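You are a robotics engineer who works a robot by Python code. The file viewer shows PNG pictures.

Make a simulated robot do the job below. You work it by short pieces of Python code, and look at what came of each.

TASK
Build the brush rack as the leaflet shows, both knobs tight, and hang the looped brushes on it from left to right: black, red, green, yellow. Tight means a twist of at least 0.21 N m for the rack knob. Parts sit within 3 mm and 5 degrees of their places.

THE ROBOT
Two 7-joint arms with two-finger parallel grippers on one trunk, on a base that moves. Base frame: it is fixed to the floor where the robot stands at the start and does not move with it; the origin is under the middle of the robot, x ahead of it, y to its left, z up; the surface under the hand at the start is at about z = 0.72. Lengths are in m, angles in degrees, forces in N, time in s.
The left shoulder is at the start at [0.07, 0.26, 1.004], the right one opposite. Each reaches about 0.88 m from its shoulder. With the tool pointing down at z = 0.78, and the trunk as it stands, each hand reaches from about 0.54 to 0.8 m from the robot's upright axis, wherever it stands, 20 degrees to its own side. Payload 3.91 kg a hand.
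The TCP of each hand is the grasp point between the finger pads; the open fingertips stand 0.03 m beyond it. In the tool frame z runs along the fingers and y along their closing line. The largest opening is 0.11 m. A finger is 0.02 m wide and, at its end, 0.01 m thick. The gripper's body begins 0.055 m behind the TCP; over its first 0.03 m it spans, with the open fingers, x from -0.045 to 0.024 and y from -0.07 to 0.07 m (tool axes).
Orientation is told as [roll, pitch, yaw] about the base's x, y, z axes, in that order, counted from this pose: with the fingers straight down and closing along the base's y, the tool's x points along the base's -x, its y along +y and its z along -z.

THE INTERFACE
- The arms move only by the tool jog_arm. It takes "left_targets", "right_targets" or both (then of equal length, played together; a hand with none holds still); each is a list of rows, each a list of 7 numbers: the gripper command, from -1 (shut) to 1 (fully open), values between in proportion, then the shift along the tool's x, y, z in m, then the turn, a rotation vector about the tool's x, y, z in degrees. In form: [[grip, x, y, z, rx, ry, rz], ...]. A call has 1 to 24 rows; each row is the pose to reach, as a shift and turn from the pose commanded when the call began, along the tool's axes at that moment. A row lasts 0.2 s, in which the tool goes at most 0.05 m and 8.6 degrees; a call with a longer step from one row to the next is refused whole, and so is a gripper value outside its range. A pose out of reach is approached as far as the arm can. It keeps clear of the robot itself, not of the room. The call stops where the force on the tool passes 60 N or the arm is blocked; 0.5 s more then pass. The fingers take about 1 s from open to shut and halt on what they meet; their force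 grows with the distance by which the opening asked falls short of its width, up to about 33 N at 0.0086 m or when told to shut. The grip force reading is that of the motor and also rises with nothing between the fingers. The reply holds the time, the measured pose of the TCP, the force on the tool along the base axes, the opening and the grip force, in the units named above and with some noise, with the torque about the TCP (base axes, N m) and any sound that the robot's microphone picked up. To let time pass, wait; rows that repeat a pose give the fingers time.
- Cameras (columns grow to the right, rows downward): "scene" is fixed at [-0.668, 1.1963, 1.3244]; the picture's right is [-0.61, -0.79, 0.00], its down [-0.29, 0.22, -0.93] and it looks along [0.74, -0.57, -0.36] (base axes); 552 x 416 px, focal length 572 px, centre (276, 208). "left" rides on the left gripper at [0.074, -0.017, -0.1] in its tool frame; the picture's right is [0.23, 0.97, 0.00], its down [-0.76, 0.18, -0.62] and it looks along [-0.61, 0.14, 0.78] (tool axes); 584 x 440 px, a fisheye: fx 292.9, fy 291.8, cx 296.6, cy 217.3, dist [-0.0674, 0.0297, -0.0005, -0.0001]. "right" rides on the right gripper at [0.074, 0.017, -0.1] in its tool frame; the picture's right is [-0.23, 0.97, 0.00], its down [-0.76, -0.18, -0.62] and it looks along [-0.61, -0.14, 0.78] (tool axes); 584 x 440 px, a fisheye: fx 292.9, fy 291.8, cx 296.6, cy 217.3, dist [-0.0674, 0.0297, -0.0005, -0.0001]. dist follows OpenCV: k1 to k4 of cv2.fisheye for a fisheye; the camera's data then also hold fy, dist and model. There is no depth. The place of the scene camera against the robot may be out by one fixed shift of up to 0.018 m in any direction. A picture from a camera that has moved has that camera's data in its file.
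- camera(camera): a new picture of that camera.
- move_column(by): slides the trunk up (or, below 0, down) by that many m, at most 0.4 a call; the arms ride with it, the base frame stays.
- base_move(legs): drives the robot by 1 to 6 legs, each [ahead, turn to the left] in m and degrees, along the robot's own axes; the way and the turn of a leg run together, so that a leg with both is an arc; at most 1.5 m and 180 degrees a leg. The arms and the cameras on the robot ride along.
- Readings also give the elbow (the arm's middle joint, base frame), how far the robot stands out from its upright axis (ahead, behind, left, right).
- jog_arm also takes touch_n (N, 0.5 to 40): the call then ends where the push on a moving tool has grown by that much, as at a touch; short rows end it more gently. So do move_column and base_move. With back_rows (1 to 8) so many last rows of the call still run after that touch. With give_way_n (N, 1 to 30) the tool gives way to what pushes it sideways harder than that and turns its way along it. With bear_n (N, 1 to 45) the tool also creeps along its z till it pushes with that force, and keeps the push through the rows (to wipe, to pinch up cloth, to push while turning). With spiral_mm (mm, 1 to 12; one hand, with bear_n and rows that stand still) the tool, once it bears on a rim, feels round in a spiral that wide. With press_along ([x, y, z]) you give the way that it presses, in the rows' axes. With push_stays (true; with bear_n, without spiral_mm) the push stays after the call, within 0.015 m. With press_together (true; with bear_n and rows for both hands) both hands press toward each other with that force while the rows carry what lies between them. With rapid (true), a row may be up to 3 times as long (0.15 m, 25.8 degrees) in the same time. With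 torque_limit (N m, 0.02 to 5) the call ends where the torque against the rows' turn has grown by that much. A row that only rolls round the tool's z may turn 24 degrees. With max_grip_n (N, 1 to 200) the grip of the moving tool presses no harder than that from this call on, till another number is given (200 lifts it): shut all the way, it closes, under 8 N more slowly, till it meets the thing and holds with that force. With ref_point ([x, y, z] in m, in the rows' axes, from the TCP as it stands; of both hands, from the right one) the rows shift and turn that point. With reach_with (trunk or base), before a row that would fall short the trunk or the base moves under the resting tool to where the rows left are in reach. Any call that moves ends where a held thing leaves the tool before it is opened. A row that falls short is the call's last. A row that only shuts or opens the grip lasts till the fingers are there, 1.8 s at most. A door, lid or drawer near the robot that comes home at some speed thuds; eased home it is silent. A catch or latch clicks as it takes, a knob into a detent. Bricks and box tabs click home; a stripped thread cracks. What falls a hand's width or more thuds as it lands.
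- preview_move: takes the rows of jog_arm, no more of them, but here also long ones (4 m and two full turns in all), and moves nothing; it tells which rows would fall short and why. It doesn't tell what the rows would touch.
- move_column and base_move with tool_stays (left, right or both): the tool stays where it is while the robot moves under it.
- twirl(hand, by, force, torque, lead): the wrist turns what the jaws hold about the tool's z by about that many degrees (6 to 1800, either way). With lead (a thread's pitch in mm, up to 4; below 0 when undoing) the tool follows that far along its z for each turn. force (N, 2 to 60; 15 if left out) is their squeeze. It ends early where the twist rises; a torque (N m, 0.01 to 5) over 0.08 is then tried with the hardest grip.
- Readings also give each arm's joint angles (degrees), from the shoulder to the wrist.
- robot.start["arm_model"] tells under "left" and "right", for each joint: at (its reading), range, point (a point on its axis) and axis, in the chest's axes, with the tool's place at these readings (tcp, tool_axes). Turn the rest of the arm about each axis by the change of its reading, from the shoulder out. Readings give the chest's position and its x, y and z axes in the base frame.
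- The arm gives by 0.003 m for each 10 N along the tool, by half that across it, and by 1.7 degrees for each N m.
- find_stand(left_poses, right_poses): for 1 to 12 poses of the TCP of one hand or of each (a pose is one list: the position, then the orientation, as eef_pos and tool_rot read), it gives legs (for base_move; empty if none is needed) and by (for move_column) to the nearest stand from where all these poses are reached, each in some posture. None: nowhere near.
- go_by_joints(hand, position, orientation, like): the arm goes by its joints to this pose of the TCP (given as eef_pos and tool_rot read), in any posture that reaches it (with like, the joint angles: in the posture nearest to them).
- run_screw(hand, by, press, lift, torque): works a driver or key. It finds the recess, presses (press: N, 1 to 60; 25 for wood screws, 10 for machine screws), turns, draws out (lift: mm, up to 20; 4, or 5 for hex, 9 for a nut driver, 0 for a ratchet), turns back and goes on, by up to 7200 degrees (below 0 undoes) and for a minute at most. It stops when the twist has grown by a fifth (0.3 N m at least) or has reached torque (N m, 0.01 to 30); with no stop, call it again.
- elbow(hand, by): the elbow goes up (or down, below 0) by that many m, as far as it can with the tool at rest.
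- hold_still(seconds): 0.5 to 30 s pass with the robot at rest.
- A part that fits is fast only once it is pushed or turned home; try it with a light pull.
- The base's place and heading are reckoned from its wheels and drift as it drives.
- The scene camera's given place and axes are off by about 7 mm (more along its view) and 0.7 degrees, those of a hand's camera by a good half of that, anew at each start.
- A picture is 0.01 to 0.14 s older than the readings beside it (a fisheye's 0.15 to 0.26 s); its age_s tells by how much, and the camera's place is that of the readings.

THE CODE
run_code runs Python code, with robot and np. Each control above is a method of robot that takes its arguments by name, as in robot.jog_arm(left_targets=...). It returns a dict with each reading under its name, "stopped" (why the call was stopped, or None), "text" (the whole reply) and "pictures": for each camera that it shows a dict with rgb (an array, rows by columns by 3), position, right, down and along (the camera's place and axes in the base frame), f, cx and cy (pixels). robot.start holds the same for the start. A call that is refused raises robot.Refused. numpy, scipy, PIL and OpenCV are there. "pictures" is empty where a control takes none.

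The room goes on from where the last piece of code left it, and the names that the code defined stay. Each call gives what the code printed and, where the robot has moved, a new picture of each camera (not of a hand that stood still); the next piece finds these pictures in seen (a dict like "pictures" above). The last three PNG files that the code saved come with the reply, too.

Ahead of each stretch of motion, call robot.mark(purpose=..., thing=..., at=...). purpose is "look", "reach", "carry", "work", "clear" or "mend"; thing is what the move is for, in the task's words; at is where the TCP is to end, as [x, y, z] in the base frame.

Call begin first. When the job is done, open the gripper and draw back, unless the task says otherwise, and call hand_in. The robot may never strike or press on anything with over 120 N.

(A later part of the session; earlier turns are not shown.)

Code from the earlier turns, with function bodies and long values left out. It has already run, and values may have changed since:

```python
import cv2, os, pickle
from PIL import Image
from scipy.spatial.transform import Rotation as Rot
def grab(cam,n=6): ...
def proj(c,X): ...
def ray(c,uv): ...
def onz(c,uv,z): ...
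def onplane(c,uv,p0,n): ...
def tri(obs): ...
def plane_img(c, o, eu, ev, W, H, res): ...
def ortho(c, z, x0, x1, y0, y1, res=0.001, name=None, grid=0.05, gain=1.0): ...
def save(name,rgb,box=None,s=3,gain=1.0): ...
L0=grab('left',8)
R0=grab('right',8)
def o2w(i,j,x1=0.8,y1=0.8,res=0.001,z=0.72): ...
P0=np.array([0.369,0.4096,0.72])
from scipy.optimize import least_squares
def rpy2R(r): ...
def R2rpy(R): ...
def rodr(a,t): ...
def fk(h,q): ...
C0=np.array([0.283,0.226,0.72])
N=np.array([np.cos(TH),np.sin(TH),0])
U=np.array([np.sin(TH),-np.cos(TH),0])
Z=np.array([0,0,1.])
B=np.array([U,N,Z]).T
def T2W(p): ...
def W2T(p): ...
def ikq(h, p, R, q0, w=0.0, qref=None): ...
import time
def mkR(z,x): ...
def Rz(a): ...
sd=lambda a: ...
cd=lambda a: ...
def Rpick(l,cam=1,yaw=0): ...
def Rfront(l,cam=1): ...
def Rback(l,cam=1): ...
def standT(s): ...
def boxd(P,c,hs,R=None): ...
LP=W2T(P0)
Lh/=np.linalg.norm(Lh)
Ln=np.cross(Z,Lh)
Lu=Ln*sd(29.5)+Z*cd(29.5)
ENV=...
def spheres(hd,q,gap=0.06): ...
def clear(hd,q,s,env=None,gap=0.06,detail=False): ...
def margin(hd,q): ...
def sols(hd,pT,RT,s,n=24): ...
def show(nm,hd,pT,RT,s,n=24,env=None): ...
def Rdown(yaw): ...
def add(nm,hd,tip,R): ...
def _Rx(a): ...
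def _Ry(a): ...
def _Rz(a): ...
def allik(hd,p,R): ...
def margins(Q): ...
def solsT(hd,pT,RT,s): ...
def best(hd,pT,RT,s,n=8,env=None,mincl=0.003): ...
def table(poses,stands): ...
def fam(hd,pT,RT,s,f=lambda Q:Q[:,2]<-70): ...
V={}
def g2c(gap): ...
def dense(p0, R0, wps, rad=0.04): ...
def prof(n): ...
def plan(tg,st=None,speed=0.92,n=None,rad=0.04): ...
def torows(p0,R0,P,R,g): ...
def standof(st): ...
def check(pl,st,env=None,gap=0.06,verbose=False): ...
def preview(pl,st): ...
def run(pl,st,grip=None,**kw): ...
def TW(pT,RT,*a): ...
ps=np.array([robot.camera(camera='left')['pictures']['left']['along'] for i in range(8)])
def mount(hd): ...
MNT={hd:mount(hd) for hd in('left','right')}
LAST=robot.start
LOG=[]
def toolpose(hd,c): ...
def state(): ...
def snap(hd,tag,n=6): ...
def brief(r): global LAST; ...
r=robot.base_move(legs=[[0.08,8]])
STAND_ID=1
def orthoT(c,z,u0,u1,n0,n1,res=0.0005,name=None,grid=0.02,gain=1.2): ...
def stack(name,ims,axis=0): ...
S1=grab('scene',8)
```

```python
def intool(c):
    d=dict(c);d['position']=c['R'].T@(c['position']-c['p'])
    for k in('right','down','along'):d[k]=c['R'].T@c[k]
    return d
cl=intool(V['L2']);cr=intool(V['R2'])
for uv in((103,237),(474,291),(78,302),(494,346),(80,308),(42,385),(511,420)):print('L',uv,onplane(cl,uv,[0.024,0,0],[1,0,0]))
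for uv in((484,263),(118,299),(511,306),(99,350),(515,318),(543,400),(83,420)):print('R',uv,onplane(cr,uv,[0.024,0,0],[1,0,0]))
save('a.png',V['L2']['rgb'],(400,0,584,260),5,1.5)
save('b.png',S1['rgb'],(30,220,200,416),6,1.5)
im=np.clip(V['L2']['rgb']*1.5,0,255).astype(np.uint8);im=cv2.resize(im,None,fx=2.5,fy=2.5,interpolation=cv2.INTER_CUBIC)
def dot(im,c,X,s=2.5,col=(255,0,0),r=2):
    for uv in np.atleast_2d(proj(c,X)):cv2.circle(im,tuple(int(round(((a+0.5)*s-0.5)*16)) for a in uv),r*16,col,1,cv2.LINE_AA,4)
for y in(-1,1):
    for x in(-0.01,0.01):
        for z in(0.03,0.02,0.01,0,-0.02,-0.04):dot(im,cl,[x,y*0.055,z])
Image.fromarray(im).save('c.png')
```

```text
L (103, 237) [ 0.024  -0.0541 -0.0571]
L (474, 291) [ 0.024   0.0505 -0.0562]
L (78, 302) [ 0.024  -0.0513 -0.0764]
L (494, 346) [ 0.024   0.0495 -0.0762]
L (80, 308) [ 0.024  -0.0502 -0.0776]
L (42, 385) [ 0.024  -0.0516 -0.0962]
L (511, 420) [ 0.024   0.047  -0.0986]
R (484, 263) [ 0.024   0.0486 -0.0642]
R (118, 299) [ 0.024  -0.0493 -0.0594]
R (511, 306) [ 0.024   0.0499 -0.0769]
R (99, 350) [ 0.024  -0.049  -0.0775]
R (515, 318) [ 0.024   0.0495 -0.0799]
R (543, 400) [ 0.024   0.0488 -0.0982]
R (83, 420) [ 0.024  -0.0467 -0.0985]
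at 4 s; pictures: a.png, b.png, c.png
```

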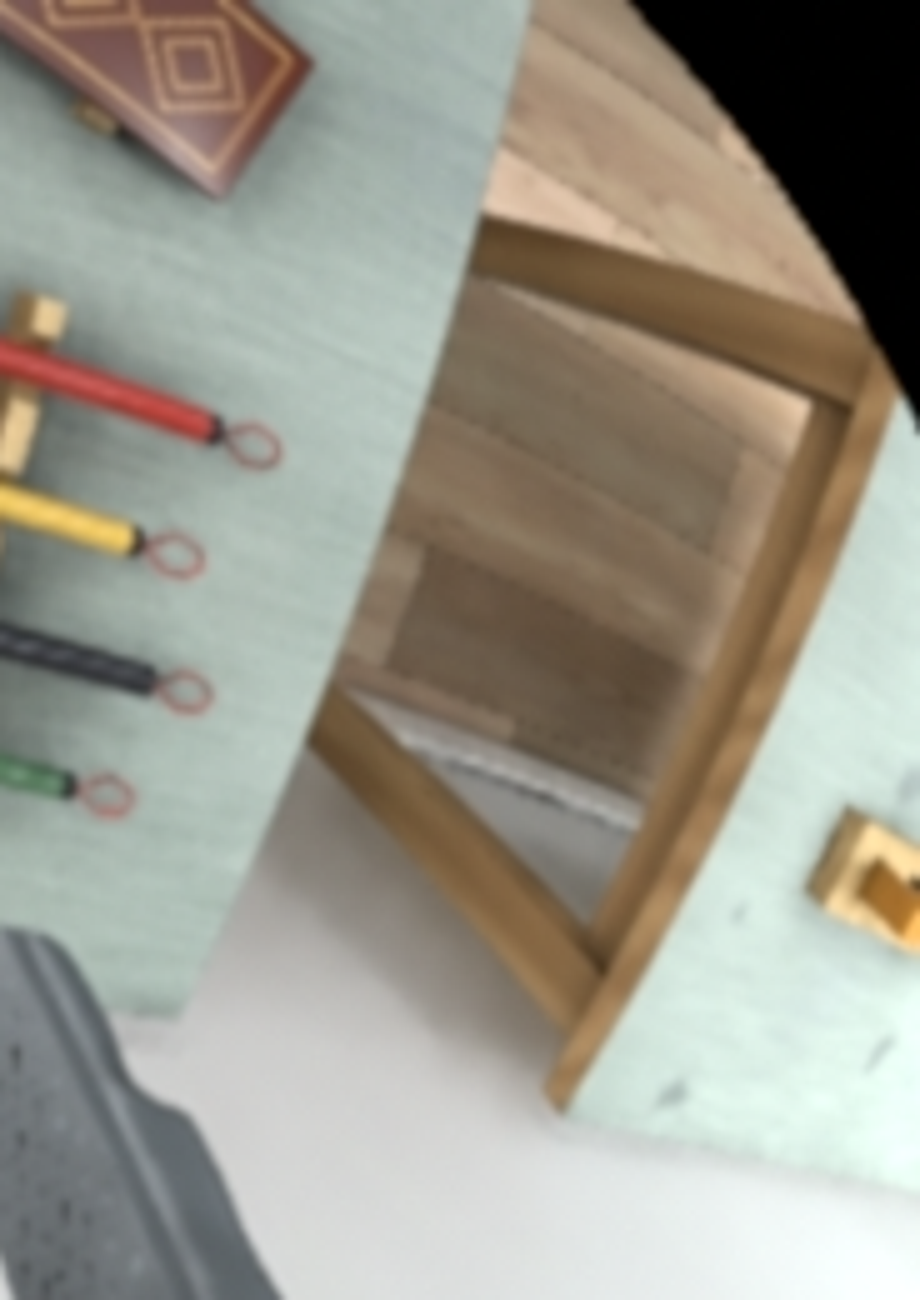

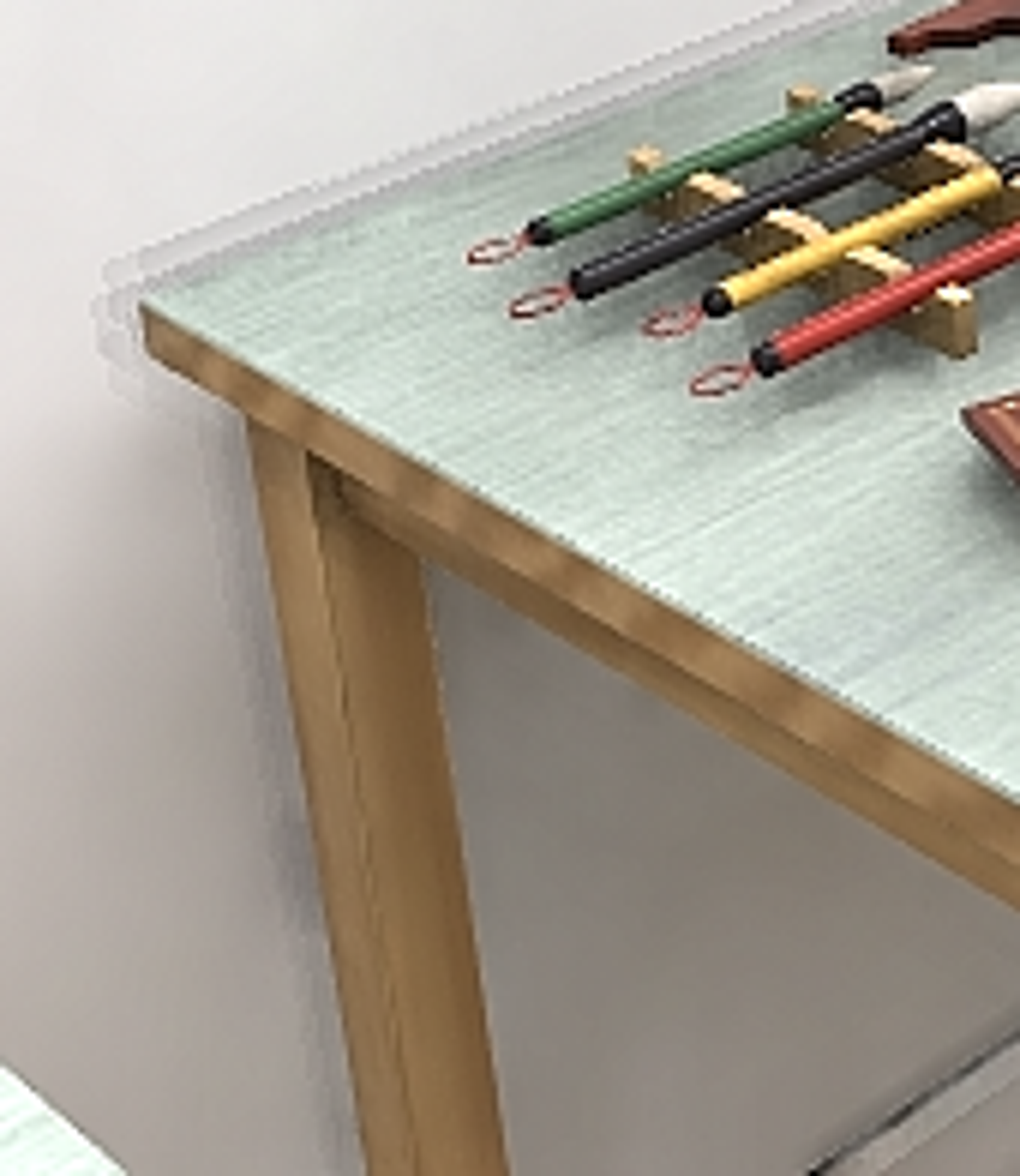

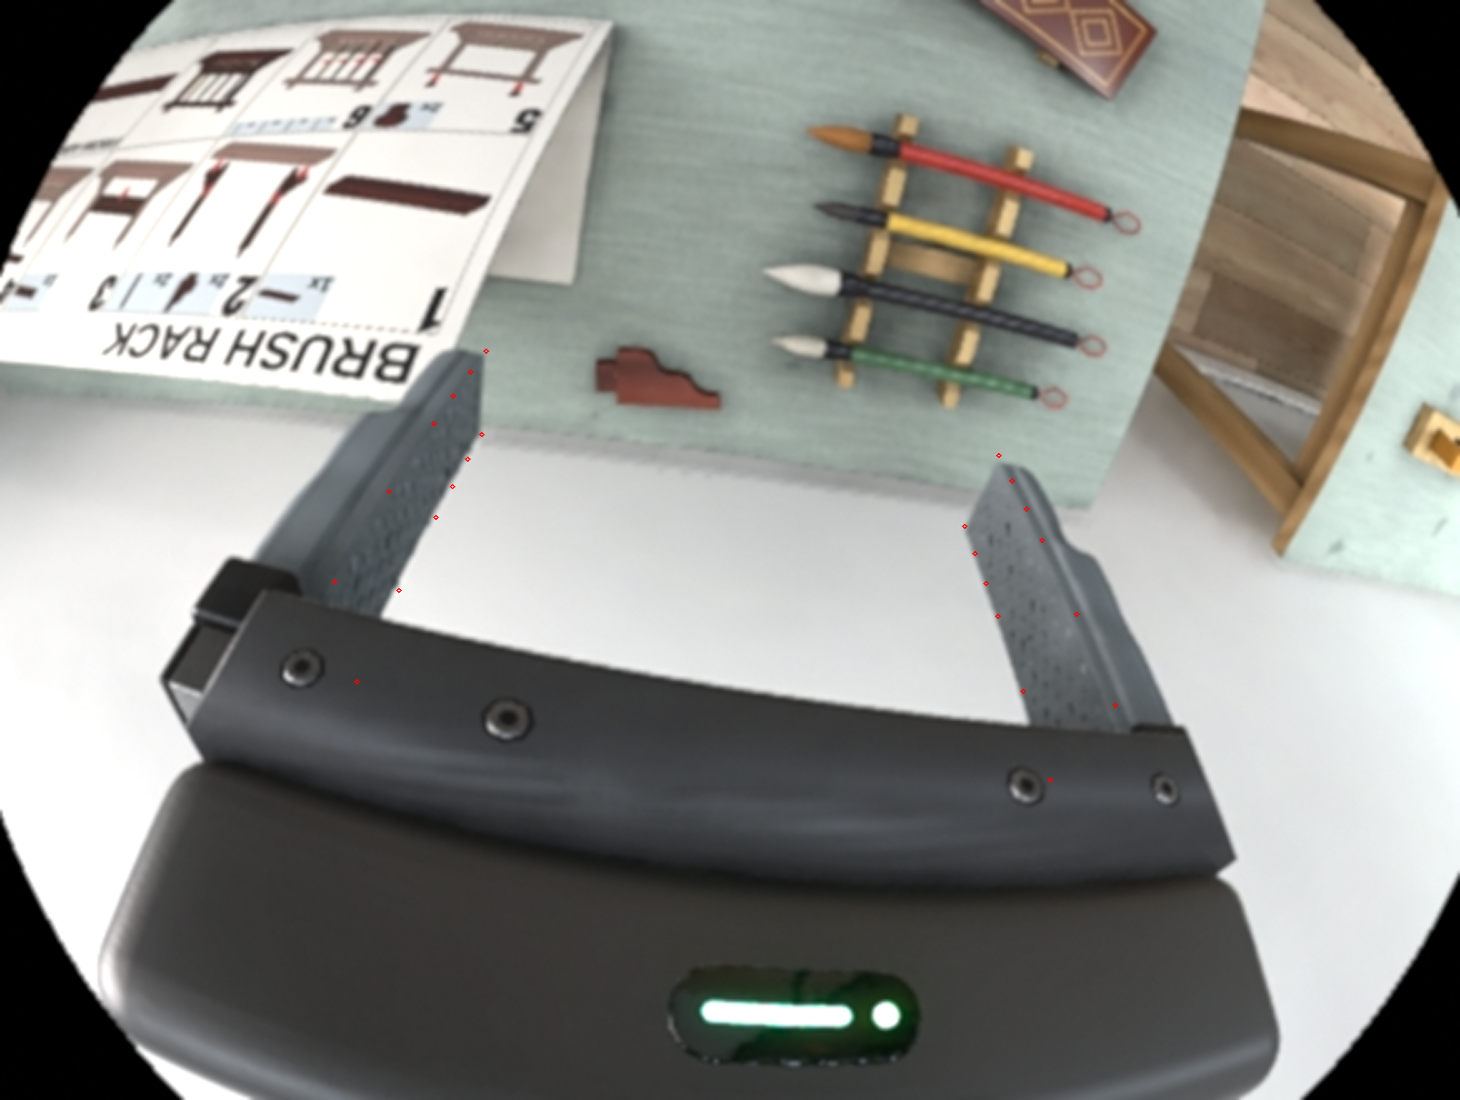

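```python
print('wall foot',W2T(onz(V['L2'],(488,144),0.0)))
ENV['leafb']=(LP+Lh*0.212+Ln*0.16+Z*0.11,(0.214,0.04,0.11),np.array([Lh,Ln,Z]).T)
ENV['leafb']=(LP+Lh*0.212+Ln*0.135+Z*0.11,(0.214,0.02,0.11),np.array([Lh,Ln,Z]).T)
ENV['leaffoot']=(LP+Lh*0.212+Ln*0.1,(0.214,0.1,0.004),np.array([Lh,Ln,Z]).T)
ENV['brushes']=((-0.42,0.265,0.02),(0.13,0.105,0.02),None)
st=state();print(standof(st))
RL=Rpick(25,-1,3.5);tipL=np.array([-0.203,0.3815,0.006]);pL=tipL-0.03*RL[:,2]
RR=Rpick(0,-1,0.3);tipR=np.array([0.335,0.359,0.002]);pR=tipR-0.03*RR[:,2]
tg={'left':[TW(pL-0.17*RL[:,2]-[0.01,0.03,0],RL,0.08),TW(pL-0.05*RL[:,2]-[0,0.003,0],RL)],
    'right':[TW(pR+[0.02,-0.02,0.27],RR,0.1),TW(pR+[0,0,0.06],RR)]}
pl,st=plan(tg,st);check(pl,st,verbose=True);preview(pl,st)
```

```text
wall foot [-1.3129  0.4648 -0.72  ]
(np.float64(0.17045588089352592), np.float64(-0.24791127983375846), np.float64(-4.700000000000001), np.float64(1.124))
    0 [ 157.   49. -146.  104.  -83.   37.  124.] 0.169 wall 23
    1 [ 156.   51. -146.  104.  -81.   35.  119.] 0.158 wall 23
    2 [ 152.   54. -143.  103.  -81.   32.  112.] 0.145 wall 23
    3 [ 152.   55. -146.  102.  -76.   32.  106.] 0.133 wall 23
    4 [ 148.   57. -142.  100.  -76.   30.   98.] 0.121 wall 23
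    5 [ 144.   59. -140.   98.  -75.   29.   90.] 0.110 wall 23
    6 [ 141.   60. -140.   96.  -72.   30.   82.] 0.099 wall 23
    7 [ 137.   61. -138.   93.  -71.   30.   73.] 0.088 wall 23
    8 [ 131.   62. -133.   89.  -71.   30.   64.] 0.078 wall 23
    9 [ 128.   61. -134.   85.  -69.   32.   56.] 0.069 wall 23
    10 [ 124.   60. -133.   81.  -67.   35.   47.] 0.060 wall 23
    11 [ 120.   58. -133.   76.  -65.   38.   38.] 0.051 wall 23
    12 [ 113.   56. -131.   70.  -62.   41.   30.] 0.039 wall 23
    13 [ 107.   54. -129.   67.  -58.   41.   28.] 0.028 wall 23
    14 [ 101.   52. -126.   66.  -54.   39.   30.] 0.019 wall 23
    15 [  98.   50. -126.   65.  -51.   39.   32.] 0.013 wall 23
    16 [  96.   49. -124.   64.  -50.   38.   32.] 0.009 wall 23
left rows 17 min margin 1 clear (np.float64(0.009460420684322715), 'wall', 23, 16) bad [] end q [  96.   49. -124.   64.  -50.   38.   32.]
    0 [ 141.    3.  -82.  105.  -83.   51. -158.] 0.059 head 7
    1 [ 140.    4.  -86.  105.  -81.   50. -154.] 0.080 head 7
    2 [ 138.    6.  -89.  105.  -81.   48. -150.] 0.107 head 7
    3 [ 136.    7.  -93.  104.  -81.   45. -146.] 0.134 head 7
    4 [ 135.    8.  -97.  103.  -79.   43. -142.] 0.160 head 7
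    5 [ 135.    9. -103.  101.  -76.   42. -138.] 0.166 leaf 28
    6 [ 132.   10. -105.   98.  -76.   40. -135.] 0.147 leaf 28
    7 [ 130.   10. -109.   95.  -76.   39. -132.] 0.132 wall 23
    8 [ 128.   10. -112.   91.  -75.   38. -129.] 0.109 wall 23
    9 [ 127.    9. -116.   86.  -73.   37. -126.] 0.087 wall 23
    10 [ 124.    9. -120.   82.  -71.   37. -122.] 0.066 wall 23
    11 [ 120.    8. -124.   79.  -67.   35. -118.] 0.049 wall 23
    12 [ 116.    7. -125.   77.  -64.   32. -116.] 0.040 wall 23
    13 [ 110.    6. -125.   75.  -63.   28. -116.] 0.035 wall 23
    14 [ 106.    5. -126.   73.  -61.   25. -116.] 0.031 wall 23
    15 [ 103.    4. -128.   70.  -58.   24. -116.] 0.028 wall 23
    16 [ 101.    3. -129.   69.  -57.   24. -116.] 0.027 wall 23
right rows 17 min margin 1 clear (np.float64(0.026895802331245312), 'wall', 23, 16) bad [] end q [ 101.    3. -129.   69.  -57.   24. -116.]
every row is in reach
at 4 s; pictures: scene
```

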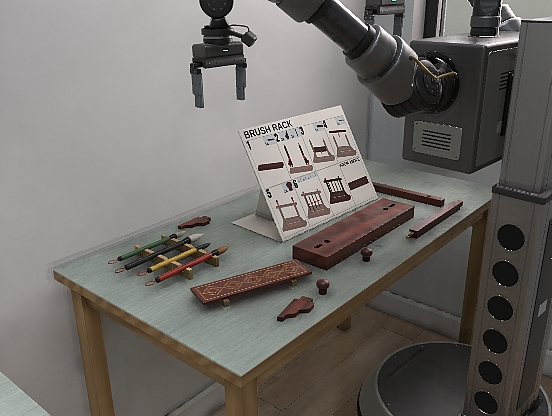

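```python
ENV['wall']=((0,0.555,0.3),(2,0.1,1.5),None)
robot.mark(purpose='reach',thing='far bracket (left hand) and far post (right hand)',at=list(map(float,T2W(pL))))
r=run(pl,st,grip={'left':g2c(0.066),'right':g2c(0.046)})
snap('left','L3');snap('right','R3')
st=state()
for hd,p,R in(('left',pL-0.05*RL[:,2]-[0,0.003,0],RL),('right',pR+[0,0,0.06],RR)):print(W2T(st[hd]['p'])-p,Rot.from_matrix(B.T@st[hd]['R']@R.T).as_rotvec(degrees=True))
orthoT(V['L3'],0.01,-0.30,-0.14,0.33,0.44,0.00015,'a.png',0.01)
orthoT(V['R3'],0.02,0.17,0.49,0.30,0.42,0.00025,'b.png',0.01)
```

```text
t=7.6 stopped=None
  L T[-0.2367  0.3743  0.0788] gap 0.0656 gf 0.1 F[-0.1  1.2  0.9] M[ 0.01 -0.01 -0.01] q[  94.   50. -120.   64.  -54.   36.   30.]
  R T[0.3349 0.359  0.091 ] gap 0.0462 gf 0.1 F[-0.2 -0.7 -0.7] M[-0.01  0.    0.05] q[ 100.    4. -127.   69.  -59.   22. -118.] 
  chest z 1.124 ["left joints allow a turn about the tool's z of: [220.0, -160.0]", "right joints allow a turn about the tool's z of: [300.0, -60.0]"]
[-0.0002 -0.0014  0.0013] [-0.2751 -0.0542  0.4069]
[ 0.0009 -0.0009 -0.0008] [-0.1089  0.2209  0.2036]
at 8 s; pictures: scene, right, left, a.png, b.png
```

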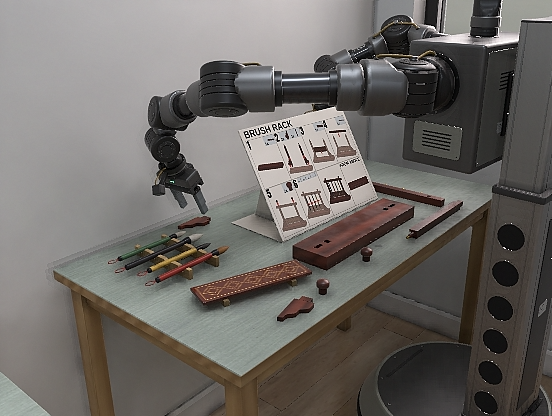

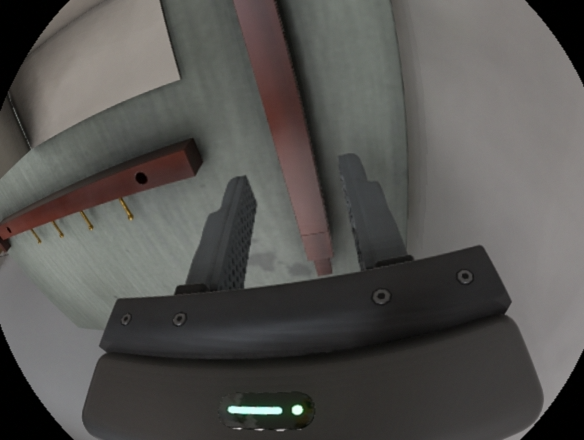

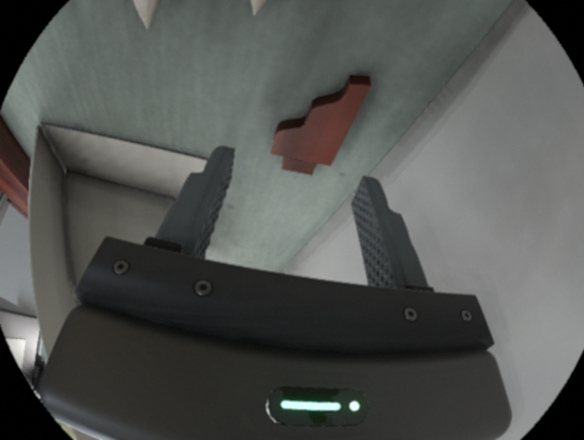

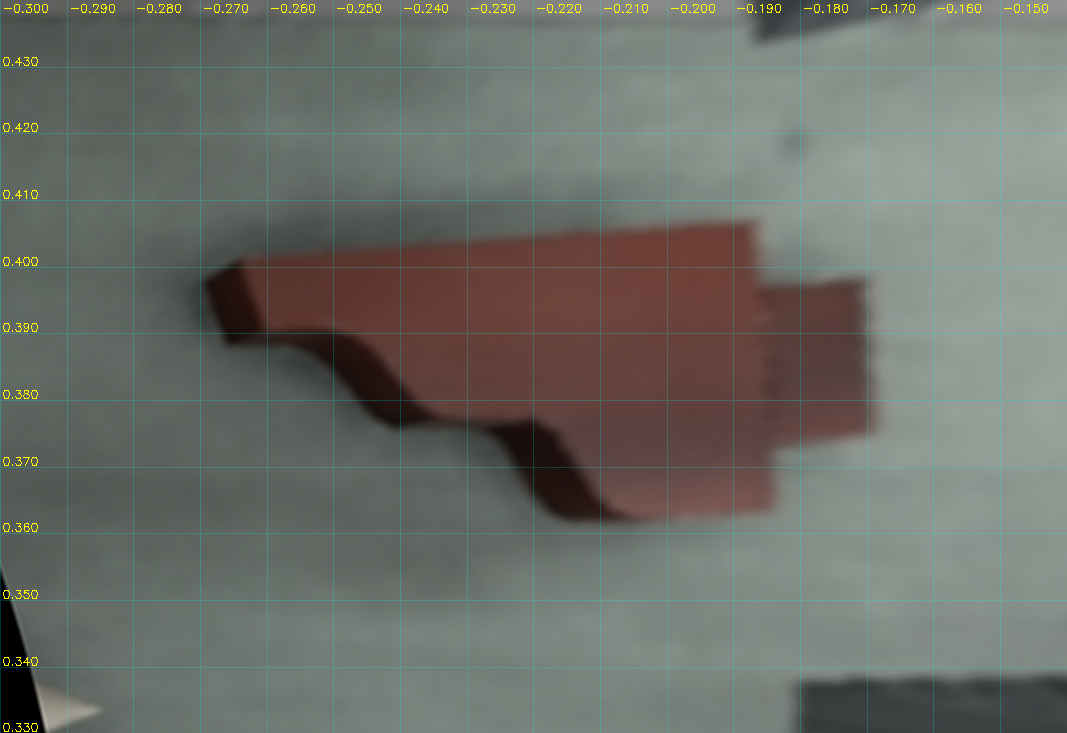

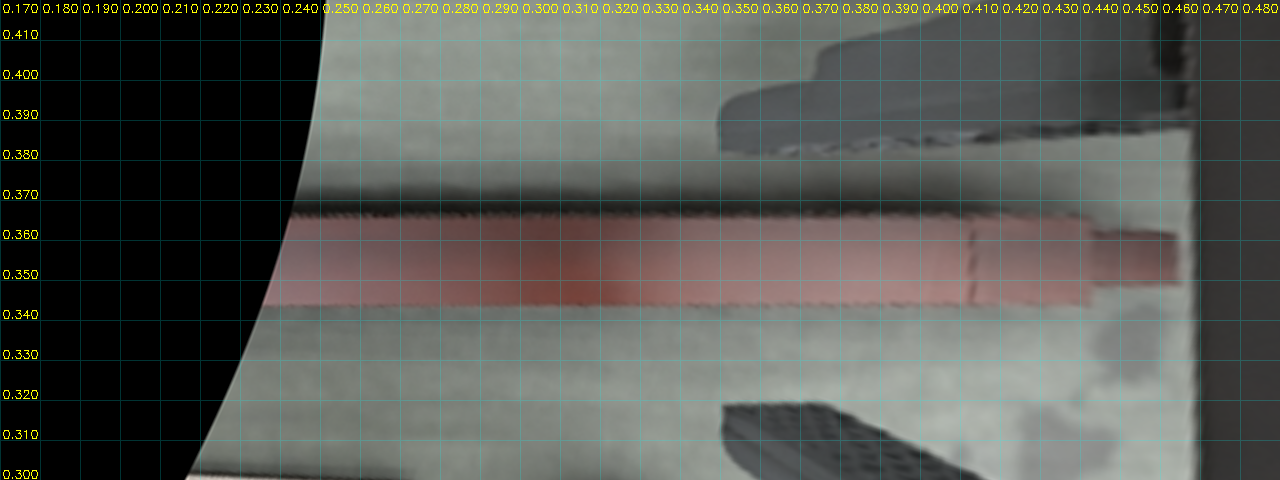

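```python
from scipy.sparse import lil_matrix
def gmask(c):
    # True where the room (not the gripper or the lens rim) is seen
    ct=intool(c);m=np.ones((440,584),np.uint8);yy,xx=np.mgrid[:440,:584];m[np.hypot(xx-296.6,yy-217.3)>298]=0
    g=c['gap']/2
    for s in(-1,1):
        pts=np.array([(x,s*y,z) for x in(-0.013,0.013) for y in(g-0.003,g+0.02) for z in(0.034,0,-0.03,-0.06)])
        cv2.fillConvexPoly(m,cv2.convexHull(proj(ct,pts).astype(np.int32)),0)
    pts=np.array([(0.028,y,-0.054) for y in np.linspace(-0.075,0.075,15)]+[(0.028,0.06,-0.11),(0.028,0,-0.13),(0.028,-0.06,-0.11)])
    uv=proj(ct,pts).astype(np.int32);cv2.fillPoly(m,[np.r_[uv[:15],[[584,440],[0,440]]]],0)
    return m
def rect(c,o,eu,ev,W,H,res,tablemask=False):
    i,j=np.meshgrid(np.arange(W),np.arange(H));X=np.array(o)+i[...,None]*res*np.array(eu)+j[...,None]*res*np.array(ev)
    uv=proj(c,X).astype(np.float32);im=cv2.remap(c['rgb'].astype(np.float32),uv[...,0],uv[...,1],cv2.INTER_CUBIC)
    m=cv2.remap(cv2.erode(gmask(c),np.ones((3,3)),borderValue=0),uv[...,0],uv[...,1],cv2.INTER_NEAREST)
    if tablemask:
        b=cv2.GaussianBlur(im,(0,0),1);m=m&((b[...,1]-b[...,0])>0.02*b[...,1])&(b[...,1]>45)
    return np.log(im.mean(2).clip(5,255)),m.astype(np.uint8)
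def ncc(a,b,i,j,hp,sr):
    T=a[j-hp:j+hp+1,i-hp:i+hp+1];Sx=b[j-hp-sr:j+hp+sr+1,i-hp-sr:i+hp+sr+1]
    r=cv2.matchTemplate(Sx,T,cv2.TM_CCOEFF_NORMED);_,mx,_,(x,y)=cv2.minMaxLoc(r)
    if not(0<x<2*sr and 0<y<2*sr):return None
    Hs=np.array([[r[y,x+1]-2*mx+r[y,x-1],(r[y+1,x+1]+r[y-1,x-1]-r[y+1,x-1]-r[y-1,x+1])/4],[0,r[y+1,x]-2*mx+r[y-1,x]]]);Hs[1,0]=Hs[0,1]
    if np.linalg.eigvalsh(Hs).max()>-1e-4:return None
    d=-np.linalg.solve(Hs,[(r[y,x+1]-r[y,x-1])/2,(r[y+1,x]-r[y-1,x])/2])
    if np.abs(d).max()>1.5:return None
    return i+x-sr+d[0],j+y-sr+d[1],mx
def match_plane(tags,o,eu,ev,W,H,res,hp,sr,step,kind,thr=0.8,cams=None):
    cams=cams or {t:V[t] for t in tags};Is={};Ms={}
    for t in tags:
        g,m=rect(cams[t],o,eu,ev,W,H,res,kind=='table');mf=m.astype(np.float32)
        bl=lambda s:cv2.GaussianBlur(g*mf,(0,0),s)/(cv2.GaussianBlur(mf,(0,0),s)+1e-6)
        Is[t]=((bl(1.3)-bl(6))*mf).astype(np.float32);Ms[t]=cv2.erode(m,np.ones((2*hp+5,2*hp+5)),borderValue=0)
    tr=[];e=hp+sr+1
    for j in range(e,H-e,step):
        for i in range(e,W-e,step):
            X=np.array(o)+i*res*np.array(eu)+j*res*np.array(ev);ts=[t for t in tags if Ms[t][j,i]]
            if len(ts)<2:continue
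            nrm=np.cross(eu,ev);ts.sort(key=lambda t:np.linalg.norm(X-cams[t]['position'])**3/abs((X-cams[t]['position'])@nrm));t0=ts[0]
            if kind!='table':
                T=Is[t0][j-hp:j+hp+1,i-hp:i+hp+1];gy,gx=np.gradient(T);ev_=np.linalg.eigvalsh([[(gx*gx).mean(),(gx*gy).mean()],[(gx*gy).mean(),(gy*gy).mean()]])
                if ev_[0]<5e-5:continue
            ob=[(t0,proj(cams[t0],X))]
            for t in ts[1:]:
                m=ncc(Is[t0],Is[t],i,j,hp,sr)
                if m and m[2]>thr:ob.append((t,proj(cams[t],np.array(o)+m[0]*res*np.array(eu)+m[1]*res*np.array(ev))))
            if len(ob)>1:tr.append(dict(kind=kind,obs=ob))
    return tr
hW=B@Lh;uW=B@Lu
tags=['L0','L1','L2','R0','R1','R2']
TR1=match_plane(tags,P0+uW*0.31-hW*0.01,hW,-uW,450,320,0.001,12,10,12,'leaf',0.85)
TR2=match_plane(tags+['L3','R3'],T2W([-0.66,0.47,0]),U,-N,1280,640,0.001,18,12,14,'table',0.7)
from collections import Counter
print(len(TR1),Counter(t for k in TR1 for t,_ in k['obs']));print(len(TR2),Counter(t for k in TR2 for t,_ in k['obs']))
```

```text
561 Counter({'L1': 500, 'R2': 467, 'R1': 403, 'L2': 351, 'L0': 323, 'R0': 265})
723 Counter({'R2': 495, 'R1': 485, 'R0': 351, 'L1': 267, 'L2': 232, 'L0': 230, 'R3': 67, 'L3': 55})
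at 8 s; pictures: none, as the robot has not moved
```

```python
def rays(c,uv):
    uv=np.atleast_2d(uv);a=(uv[:,0]-c['cx'])/c['f'];b=(uv[:,1]-c['cy'])/c['fy'];td=np.hypot(a,b)+1e-12;th=td.copy();k=c['dist']
    for i in range(6):th-=(th*(1+k[0]*th**2+k[1]*th**4+k[2]*th**6+k[3]*th**8)-td)/(1+3*k[0]*th**2+5*k[1]*th**4+7*k[2]*th**6+9*k[3]*th**8)
    return np.c_[np.sin(th)*a/td,np.sin(th)*b/td,np.cos(th)]
CAL={'left':np.zeros(6),'right':np.zeros(6)};SOFF={}
def cam(c,cal=None,dv=None,so=None):
    if isinstance(c,str):c=V[c]
    hd=c['hd'];cal=CAL[hd] if cal is None else cal;p,R=c['p'],c['R']
    if dv is not None:p=p+dv[:3];R=Rot.from_rotvec(dv[3:]).as_matrix()@R
    if so is not None:
        Q=Rot.from_rotvec([0,0,so[2]]).as_matrix();p=C0+Q@(p-C0)+[so[0],so[1],0];R=Q@R
    d=dict(c);d['position']=p+R@(MNT[hd][0]+cal[:3]);Rc=R@Rot.from_rotvec(cal[3:]).as_matrix()@MNT[hd][1];d['right'],d['down'],d['along']=Rc.T;d['p']=p;d['R']=R
    return d
def BA(TR,man=[],ref=1,sp=0.0003,sr=0.05,extra=None,verbose=True,tz=None):
    tags=sorted({t for k in TR for t,_ in k['obs']}|{t for k in man for t,_ in k});stands=sorted({V[t]['stand'] for t in tags}-{ref})
    pairs={}
    for k in TR:
        t0,u0=k['obs'][0]
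        for t,u in k['obs'][1:]:pairs.setdefault((k['kind'],t0,t),[]).append(np.r_[u0,u])
    pairs={k:np.array(v) for k,v in pairs.items()};pr={k:rays(V[k[1]],v[:,:2]) for k,v in pairs.items()}
    nl=np.cross(hW,uW);o=16+3*len(stands)
    def cams(x):
        return {t:cam(t,x[0:6] if V[t]['hd']=='left' else x[6:12],x[o+6*i:o+6*i+6],None if V[t]['stand']==ref else x[16+3*stands.index(V[t]['stand']):][:3]) for i,t in enumerate(tags)}
    def res(x,split=False):
        C=cams(x);out={}
        for (kind,t0,t),v in pairs.items():
            c=C[t0];d=pr[kind,t0,t]@np.array([c['right'],c['down'],c['along']])
            if kind=='table':p0=C0+Z*x[12];n=Z
            else:p0=P0+hW*0.2+uW*0.15+nl*x[13];n=nl+hW*x[14]+uW*x[15]
            X=c['position']+d*(((p0-c['position'])@n)/(d@n))[:,None];out[kind,t0,t]=((proj(C[t],X)-v[:,2:])/(0.5 if kind=='table' else 0.35)).ravel()/max(1,(len(v)/25)**0.5)
        for i,k in enumerate(man):
            X,_=tri([(C[t],u) for t,u in k]);out['man',i]=np.concatenate([proj(C[t],X)-np.array(u) for t,u in k])/0.4
        if extra:out['extra']=extra(x,C)
        pri=[x[0:3]/0.003,x[3:6]/0.006,x[6:9]/0.003,x[9:12]/0.006,[x[12]/0.005 if tz is None else (x[12]-tz)/0.0003],x[16:o]/0.02,(x[o:].reshape(-1,6)/([sp]*3+[np.radians(sr)]*3)).ravel()]
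        if split:return out
        r=np.concatenate(list(out.values()));r=np.sign(r)*np.sqrt(2*np.log1p(r*r/2))
        return np.concatenate([r]+pri)
    s=least_squares(res,np.zeros(o+6*len(tags)),x_scale=0.001,max_nfev=30);x=s.x;sg=np.sqrt(np.diag(np.linalg.inv(s.jac.T@s.jac)))
    if verbose:
        for nm,a in(('L',0),('R',6)):print(nm,'mm',(x[a:a+3]*1e3).round(2),'+-',(sg[a:a+3]*1e3).round(2),'deg',np.degrees(x[a+3:a+6]).round(2),'+-',np.degrees(sg[a+3:a+6]).round(2))
        print('table dz %.2f +- %.2f'%(x[12]*1e3,sg[12]*1e3),'stands',{st_:(x[16+3*i:19+3*i]*[1e3,1e3,57.3]).round(2) for i,st_ in enumerate(stands)})
        if verbose>1:
            for i,t in enumerate(tags):print(t,(x[o+6*i:o+6*i+3]*1e3).round(2),np.degrees(x[o+6*i+3:o+6*i+6]).round(3))
            print({k:(len(v)//2,round(float(np.median(np.abs(v))),2)) for k,v in res(x,True).items()})
    return x,cams(x),stands
t=time.time();x,Cs,_=BA(TR1+TR2,verbose=2);print(time.time()-t)
```

```text
L mm [ 1.35 -0.64  0.92] +- [0.75 0.71 1.69] deg [ 0.39 -0.12 -0.1 ] +- [0.06 0.07 0.07]
R mm [1.31 1.33 1.61] +- [0.59 0.71 1.72] deg [-0.04 -0.11  0.25] +- [0.05 0.07 0.07]
table dz -2.82 +- 1.49 stands {0: array([-1.74, -1.59, -0.08])}
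L0 [-0.38  0.75  0.16] [ 0.127 -0.007  0.   ]
L1 [ 0.21 -0.79  1.56] [-0.049 -0.141 -0.039]
L2 [ 0.21  0.13 -1.07] [-0.15   0.097  0.098]
L3 [-0.01 -0.23 -0.63] [ 0.045 -0.058 -0.031]
R0 [ 0.82  0.06 -0.52] [-0.008 -0.099 -0.017]
R1 [-0.65 -0.02  0.91] [ 0.105 -0.026  0.02 ]
R2 [-0.11  0.03 -0.75] [-0.072  0.135  0.027]
R3 [-0.09  0.06  0.34] [-0.032  0.038 -0.035]
{('leaf', 'L1', 'R2'): (26, 0.27), ('leaf', 'L1', 'R1'): (28, 0.52), ('leaf', 'R2', 'R1'): (61, 0.12), ('leaf', 'R0', 'R2'): (88, 0.12), ('leaf', 'R0', 'R1'): (91, 0.16), ('leaf', 'L2', 'R0'): (10, 0.19), ('leaf', 'L2', 'R2'): (18, 0.29), ('leaf', 'L2', 'R1'): (32, 0.18), ('leaf', 'L1', 'L2'): (36, 0.28), ('leaf', 'L0', 'L1'): (240, 0.06), ('leaf', 'L0', 'L2'): (237, 0.08), ('leaf', 'R2', 'L1'): (114, 0.13), ('leaf', 'L1', 'R0'): (21, 0.48), ('leaf', 'L0', 'R2'): (189, 0.06), ('leaf', 'L0', 'R1'): (165, 0.07), ('leaf', 'L0', 'R0'): (140, 0.09), ('leaf', 'R2', 'L0'): (37, 0.26), ('leaf', 'R2', 'L2'): (18, 0.41), ('leaf', 'R0', 'L1'): (76, 0.42), ('leaf', 'R0', 'L0'): (23, 0.62), ('leaf', 'R1', 'R2'): (25, 0.16), ('leaf', 'R1', 'L0'): (22, 0.56), ('leaf', 'R1', 'L1'): (23, 0.58), ('leaf', 'R1', 'L2'): (17, 0.9), ('leaf', 'R0', 'L2'): (11, 0.4), ('table', 'L0', 'L1'): (165, 0.07), ('table', 'L2', 'L1'): (42, 0.25), ('table', 'L0', 'L2'): (131, 0.09), ('table', 'L3', 'L0'): (50, 0.21), ('table', 'L3', 'L2'): (51, 0.16), ('table', 'L0', 'R2'): (78, 0.06), ('table', 'L0', 'R1'): (53, 0.11), ('table', 'R2', 'R1'): (80, 0.11), ('table', 'L2', 'R2'): (8, 0.22), ('table', 'L2', 'R1'): (7, 0.43), ('table', 'L1', 'R2'): (16, 0.1), ('table', 'L2', 'L0'): (3, 0.11), ('table', 'L3', 'L1'): (43, 0.2), ('table', 'R0', 'R2'): (268, 0.04), ('table', 'R0', 'R1'): (297, 0.03), ('table', 'L0', 'R0'): (25, 0.1), ('table', 'L2', 'R0'):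 (1, 0.3), ('table', 'L0', 'L3'): (4, 2.57), ('table', 'R3', 'R0'): (17, 0.11), ('table', 'R3', 'R2'): (24, 0.15), ('table', 'R3', 'R1'): (17, 0.09), ('table', 'L1', 'R1'): (10, 0.18), ('table', 'L1', 'R0'): (5, 0.11), ('table', 'R0', 'R3'): (39, 0.18), ('table', 'R1', 'R2'): (21, 0.1), ('table', 'R1', 'R3'): (4, 0.1)}
5.750649690628052
at 8 s; pictures: none, as the robot has not moved
```

```python
x,Cs,_=BA(TR1+TR2,sp=0.0008,sr=0.1,verbose=1)
for i,t in enumerate(sorted(Cs)):print(t,(x[19+6*i:22+6*i]*1e3).round(2),np.degrees(x[22+6*i:25+6*i]).round(3))
CAL['left']=x[:6].copy();CAL['right']=x[6:12].copy()
def zoom(c,box,s,gain=1.5):
    x0,y0,x1,y1=box;im=np.clip(c['rgb'][y0:y1,x0:x1]*gain,0,255).astype(np.uint8);return cv2.resize(im,None,fx=s,fy=s,interpolation=cv2.INTER_CUBIC)
def zdot(im,c,X,box,s,col=(255,0,0),r=3):
    for uv in np.atleast_2d(proj(c,X)):cv2.circle(im,tuple(int(round(((a-b+0.5)*s-0.5)*16)) for a,b in zip(uv,box[:2])),r*16,col,1,cv2.LINE_AA,4)
def zline(im,c,X,box,s,col=(0,255,0),closed=False):
    X=np.array(X,float)
    if closed:X=np.r_[X,X[:1]]
    Pp=np.concatenate([np.linspace(a,b,12) for a,b in zip(X[:-1],X[1:])]);uv=((proj(c,Pp)-np.array(box[:2])+0.5)*s-0.5)*16
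    cv2.polylines(im,[uv.round().astype(np.int32)],False,col,1,cv2.LINE_AA,4)
def unz(pt,box,s): return (np.array(pt,float)+0.5)/s-0.5+np.array(box[:2])
for nm,tags in(('a.png',('L2','L3')),('b.png',('R2','R3'))):
    rows=[]
    for t in tags:
        c=intool(cam(t));ims=[]
        for y in(-1,1):
            uv=proj(c,[0,y*c['gap']/2,0.015]).astype(int);box=(uv[0]-32,uv[1]-32,uv[0]+32,uv[1]+32);im=zoom(c,box,9,2.0)
            for xx in(-0.01,0.01):
                for z in(0.03,0.02,0.01,0):zdot(im,c,[xx,y*c['gap']/2,z],box,9)
            ims.append(im)
        rows.append(np.concatenate(ims,1))
    stack(nm,rows)
```

```text
L mm [-0.08 -0.01  0.38] +- [1.13 1.03 1.89] deg [ 0.47 -0.06  0.04] +- [0.08 0.09 0.11]
R mm [1.07 1.62 0.33] +- [0.95 1.   1.92] deg [-0.03 -0.1   0.35] +- [0.07 0.09 0.11]
table dz -1.99 +- 1.73 stands {0: array([-2.42, -1.49, -0.08])}
L0 [-0.4   0.73  0.47] [ 0.126 -0.042  0.022]
L1 [ 0.26 -0.7   1.99] [-0.042 -0.175 -0.018]
L2 [ 0.17  0.31 -1.12] [-0.183  0.139  0.108]
L3 [-0.15 -0.59 -1.27] [ 0.071 -0.067 -0.088]
R0 [ 1.07  0.04 -0.75] [-0.027 -0.086 -0.026]
R1 [-0.93 -0.08  0.9 ] [ 0.091 -0.067  0.002]
R2 [-0.03  0.08 -0.89] [-0.102  0.198  0.022]
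R3 [0.02 0.21 0.71] [-0.063 -0.025 -0.029]
at 8 s; pictures: a.png, b.png
```

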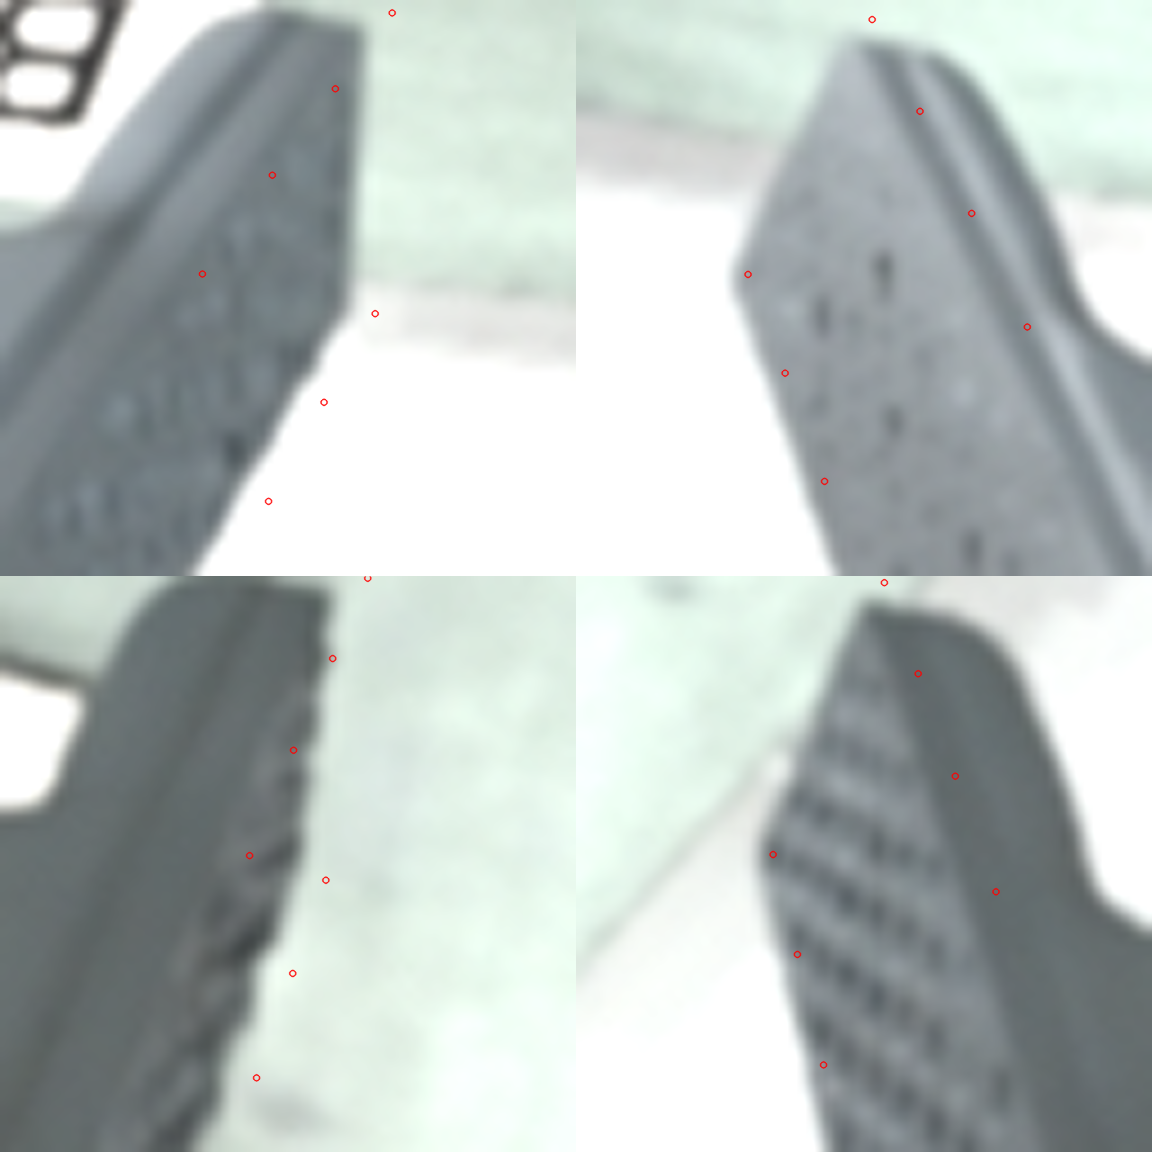

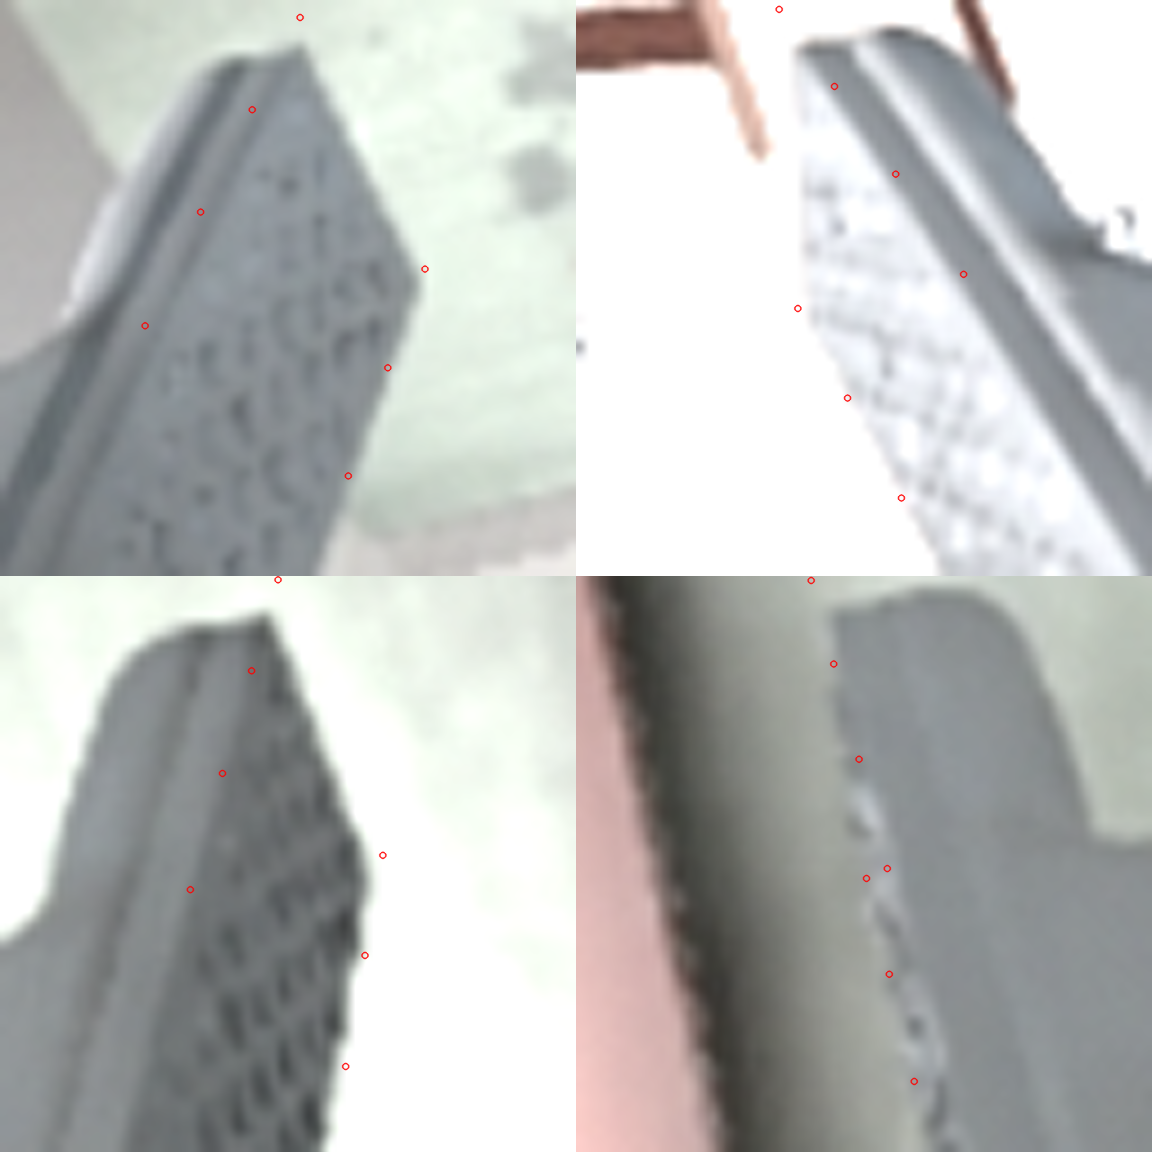

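```python
FO=[]
for t,y,pts in[('L2',-1,{1:(362,25),-1:(351,312)}),('L2',1,{1:(277,36),-1:(155,281)}),('L3',-1,{1:(331,18)}),('L3',1,{1:(288,24),-1:(181,282)}),
               ('R2',-1,{1:(302,43),-1:(423,282)}),('R2',1,{1:(219,48),-1:(227,313)}),('R3',-1,{1:(270,34),-1:(371,302)}),('R3',1,{1:(255,34)})]:
    c=intool(cam(t));uv=proj(c,[0,y*c['gap']/2,0.015]).astype(int);box=(uv[0]-32,uv[1]-32)
    for sx,p in pts.items():FO.append((t,sx,y,unz(p,box,9)))
def fing(x,C,w=0.0092,zt=0.03):
    return np.concatenate([(proj(intool(cam(t,x[0:6] if V[t]['hd']=='left' else x[6:12])),[sx*w,y*V[t]['gap']/2,zt])-uv)/0.5 for t,sx,y,uv in FO])
x,Cs,_=BA(TR1+TR2,sp=0.0008,sr=0.1,extra=fing,verbose=1);print((fing(x,None)*0.5).round(1))
for i,t in enumerate(sorted(Cs)):print(t,(x[19+6*i:22+6*i]*1e3).round(2),np.degrees(x[22+6*i:25+6*i]).round(3))
CAL['left']=x[:6].copy();CAL['right']=x[6:12].copy()
dz=x[12]
cL=cam('L3');cR=cam('R3')
def o2T(c0,z0,u0,n1,res,ij): return proj(c0,T2W([u0+ij[0]*res,n1-ij[1]*res,z0]))
bp={k:o2T(V['L3'],0.01,-0.30,0.44,0.00015,ij) for k,ij in dict(tip=(242,261),tip2=(266,332),sh1=(757,221),t1=(868,279),t2=(879,431),sh2=(776,510),bul=(640,520),tipb=(205,283),tipb2=(228,344)).items()}
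for zz in(0.009,0.010,0.012):print(zz,{k:W2T(onz(cL,uv,0.72+dz+zz))[:2] for k,uv in bp.items() if 'b' not in k[-2:]})
print('bottom',{k:W2T(onz(cL,bp[k],0.72+dz))[:2] for k in('tipb','tipb2')})
pp={k:o2T(V['R3'],0.02,0.17,0.42,0.00025,ij) for k,ij in dict(a=(295,217),b=(268,304),c=(1092,217),d=(1092,304),e=(1178,232),f=(1178,284),g=(973,260)).items()}
print({k:W2T(onz(cR,uv,0.72+dz+(0.022 if k not in'ef' else 0.018)))[:2] for k,uv in pp.items()})
```

```text
L mm [0.17 1.34 1.57] +- [0.29 0.26 0.32] deg [ 0.47 -0.08  0.06] +- [0.07 0.08 0.08]
R mm [1.55 1.55 1.88] +- [0.29 0.27 0.37] deg [-0.05 -0.12  0.36] +- [0.06 0.08 0.07]
table dz -3.75 +- 0.59 stands {0: array([-2.28, -1.79, -0.1 ])}
[ 0.1  0.9 -0.2 -0.1 -0.1  0.2  0.7 -0.8  0.7  0.5 -0.3  0.1  0.2 -0.6 -0.1  0.5 -0.6 -0.4 -0.7 -1.   0.2  0.3  1.2  0.1  0.8 -1.5 -1.4  0.2]
L0 [-0.41  0.4   0.32] [ 0.135 -0.05   0.022]
L1 [ 0.2  -1.06  2.  ] [-0.032 -0.181 -0.02 ]
L2 [ 0.55 -0.26 -1.08] [-0.182  0.123  0.084]
L3 [-0.97  0.11 -1.67] [ 0.093 -0.058 -0.115]
R0 [ 1.14  0.42 -0.69] [-0.022 -0.086 -0.016]
R1 [-0.94  0.23  1.08] [ 0.099 -0.069  0.009]
R2 [ 0.12  0.15 -0.63] [-0.098  0.195 -0.001]
R3 [0.31 0.   0.77] [-0.069 -0.025 -0.033]
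0.009 {'tip': array([-0.2609,  0.4021]), 'tip2': array([-0.2572,  0.3912]), 'sh1': array([-0.1816,  0.4079]), 't1': array([-0.1645,  0.399 ]), 't2': array([-0.1627,  0.3756]), 'sh2': array([-0.1785,  0.3636]), 'bul': array([-0.1995,  0.3621])}
0.01 {'tip': array([-0.2615,  0.4017]), 'tip2': array([-0.2579,  0.3909]), 'sh1': array([-0.1829,  0.4075]), 't1': array([-0.1658,  0.3986]), 't2': array([-0.164 ,  0.3755]), 'sh2': array([-0.1798,  0.3635]), 'bul': array([-0.2006,  0.362 ])}
0.012 {'tip': array([-0.2628,  0.401 ]), 'tip2': array([-0.2592,  0.3903]), 'sh1': array([-0.1853,  0.4067]), 't1': array([-0.1686,  0.3979]), 't2': array([-0.1668,  0.3751]), 'sh2': array([-0.1823,  0.3633]), 'bul': array([-0.2028,  0.3619])}
bottom {'tipb': array([-0.2613,  0.4019]), 'tipb2': array([-0.2575,  0.3919])}
{'a': array([0.2425, 0.3676]), 'b': array([0.2356, 0.3459]), 'c': array([0.442 , 0.3663]), 'd': array([0.4418, 0.3445]), 'e': array([0.4683, 0.3621]), 'f': array([0.4682, 0.3488]), 'g': array([0.4121, 0.3557])}
at 8 s; pictures: none, as the robot has not moved
```

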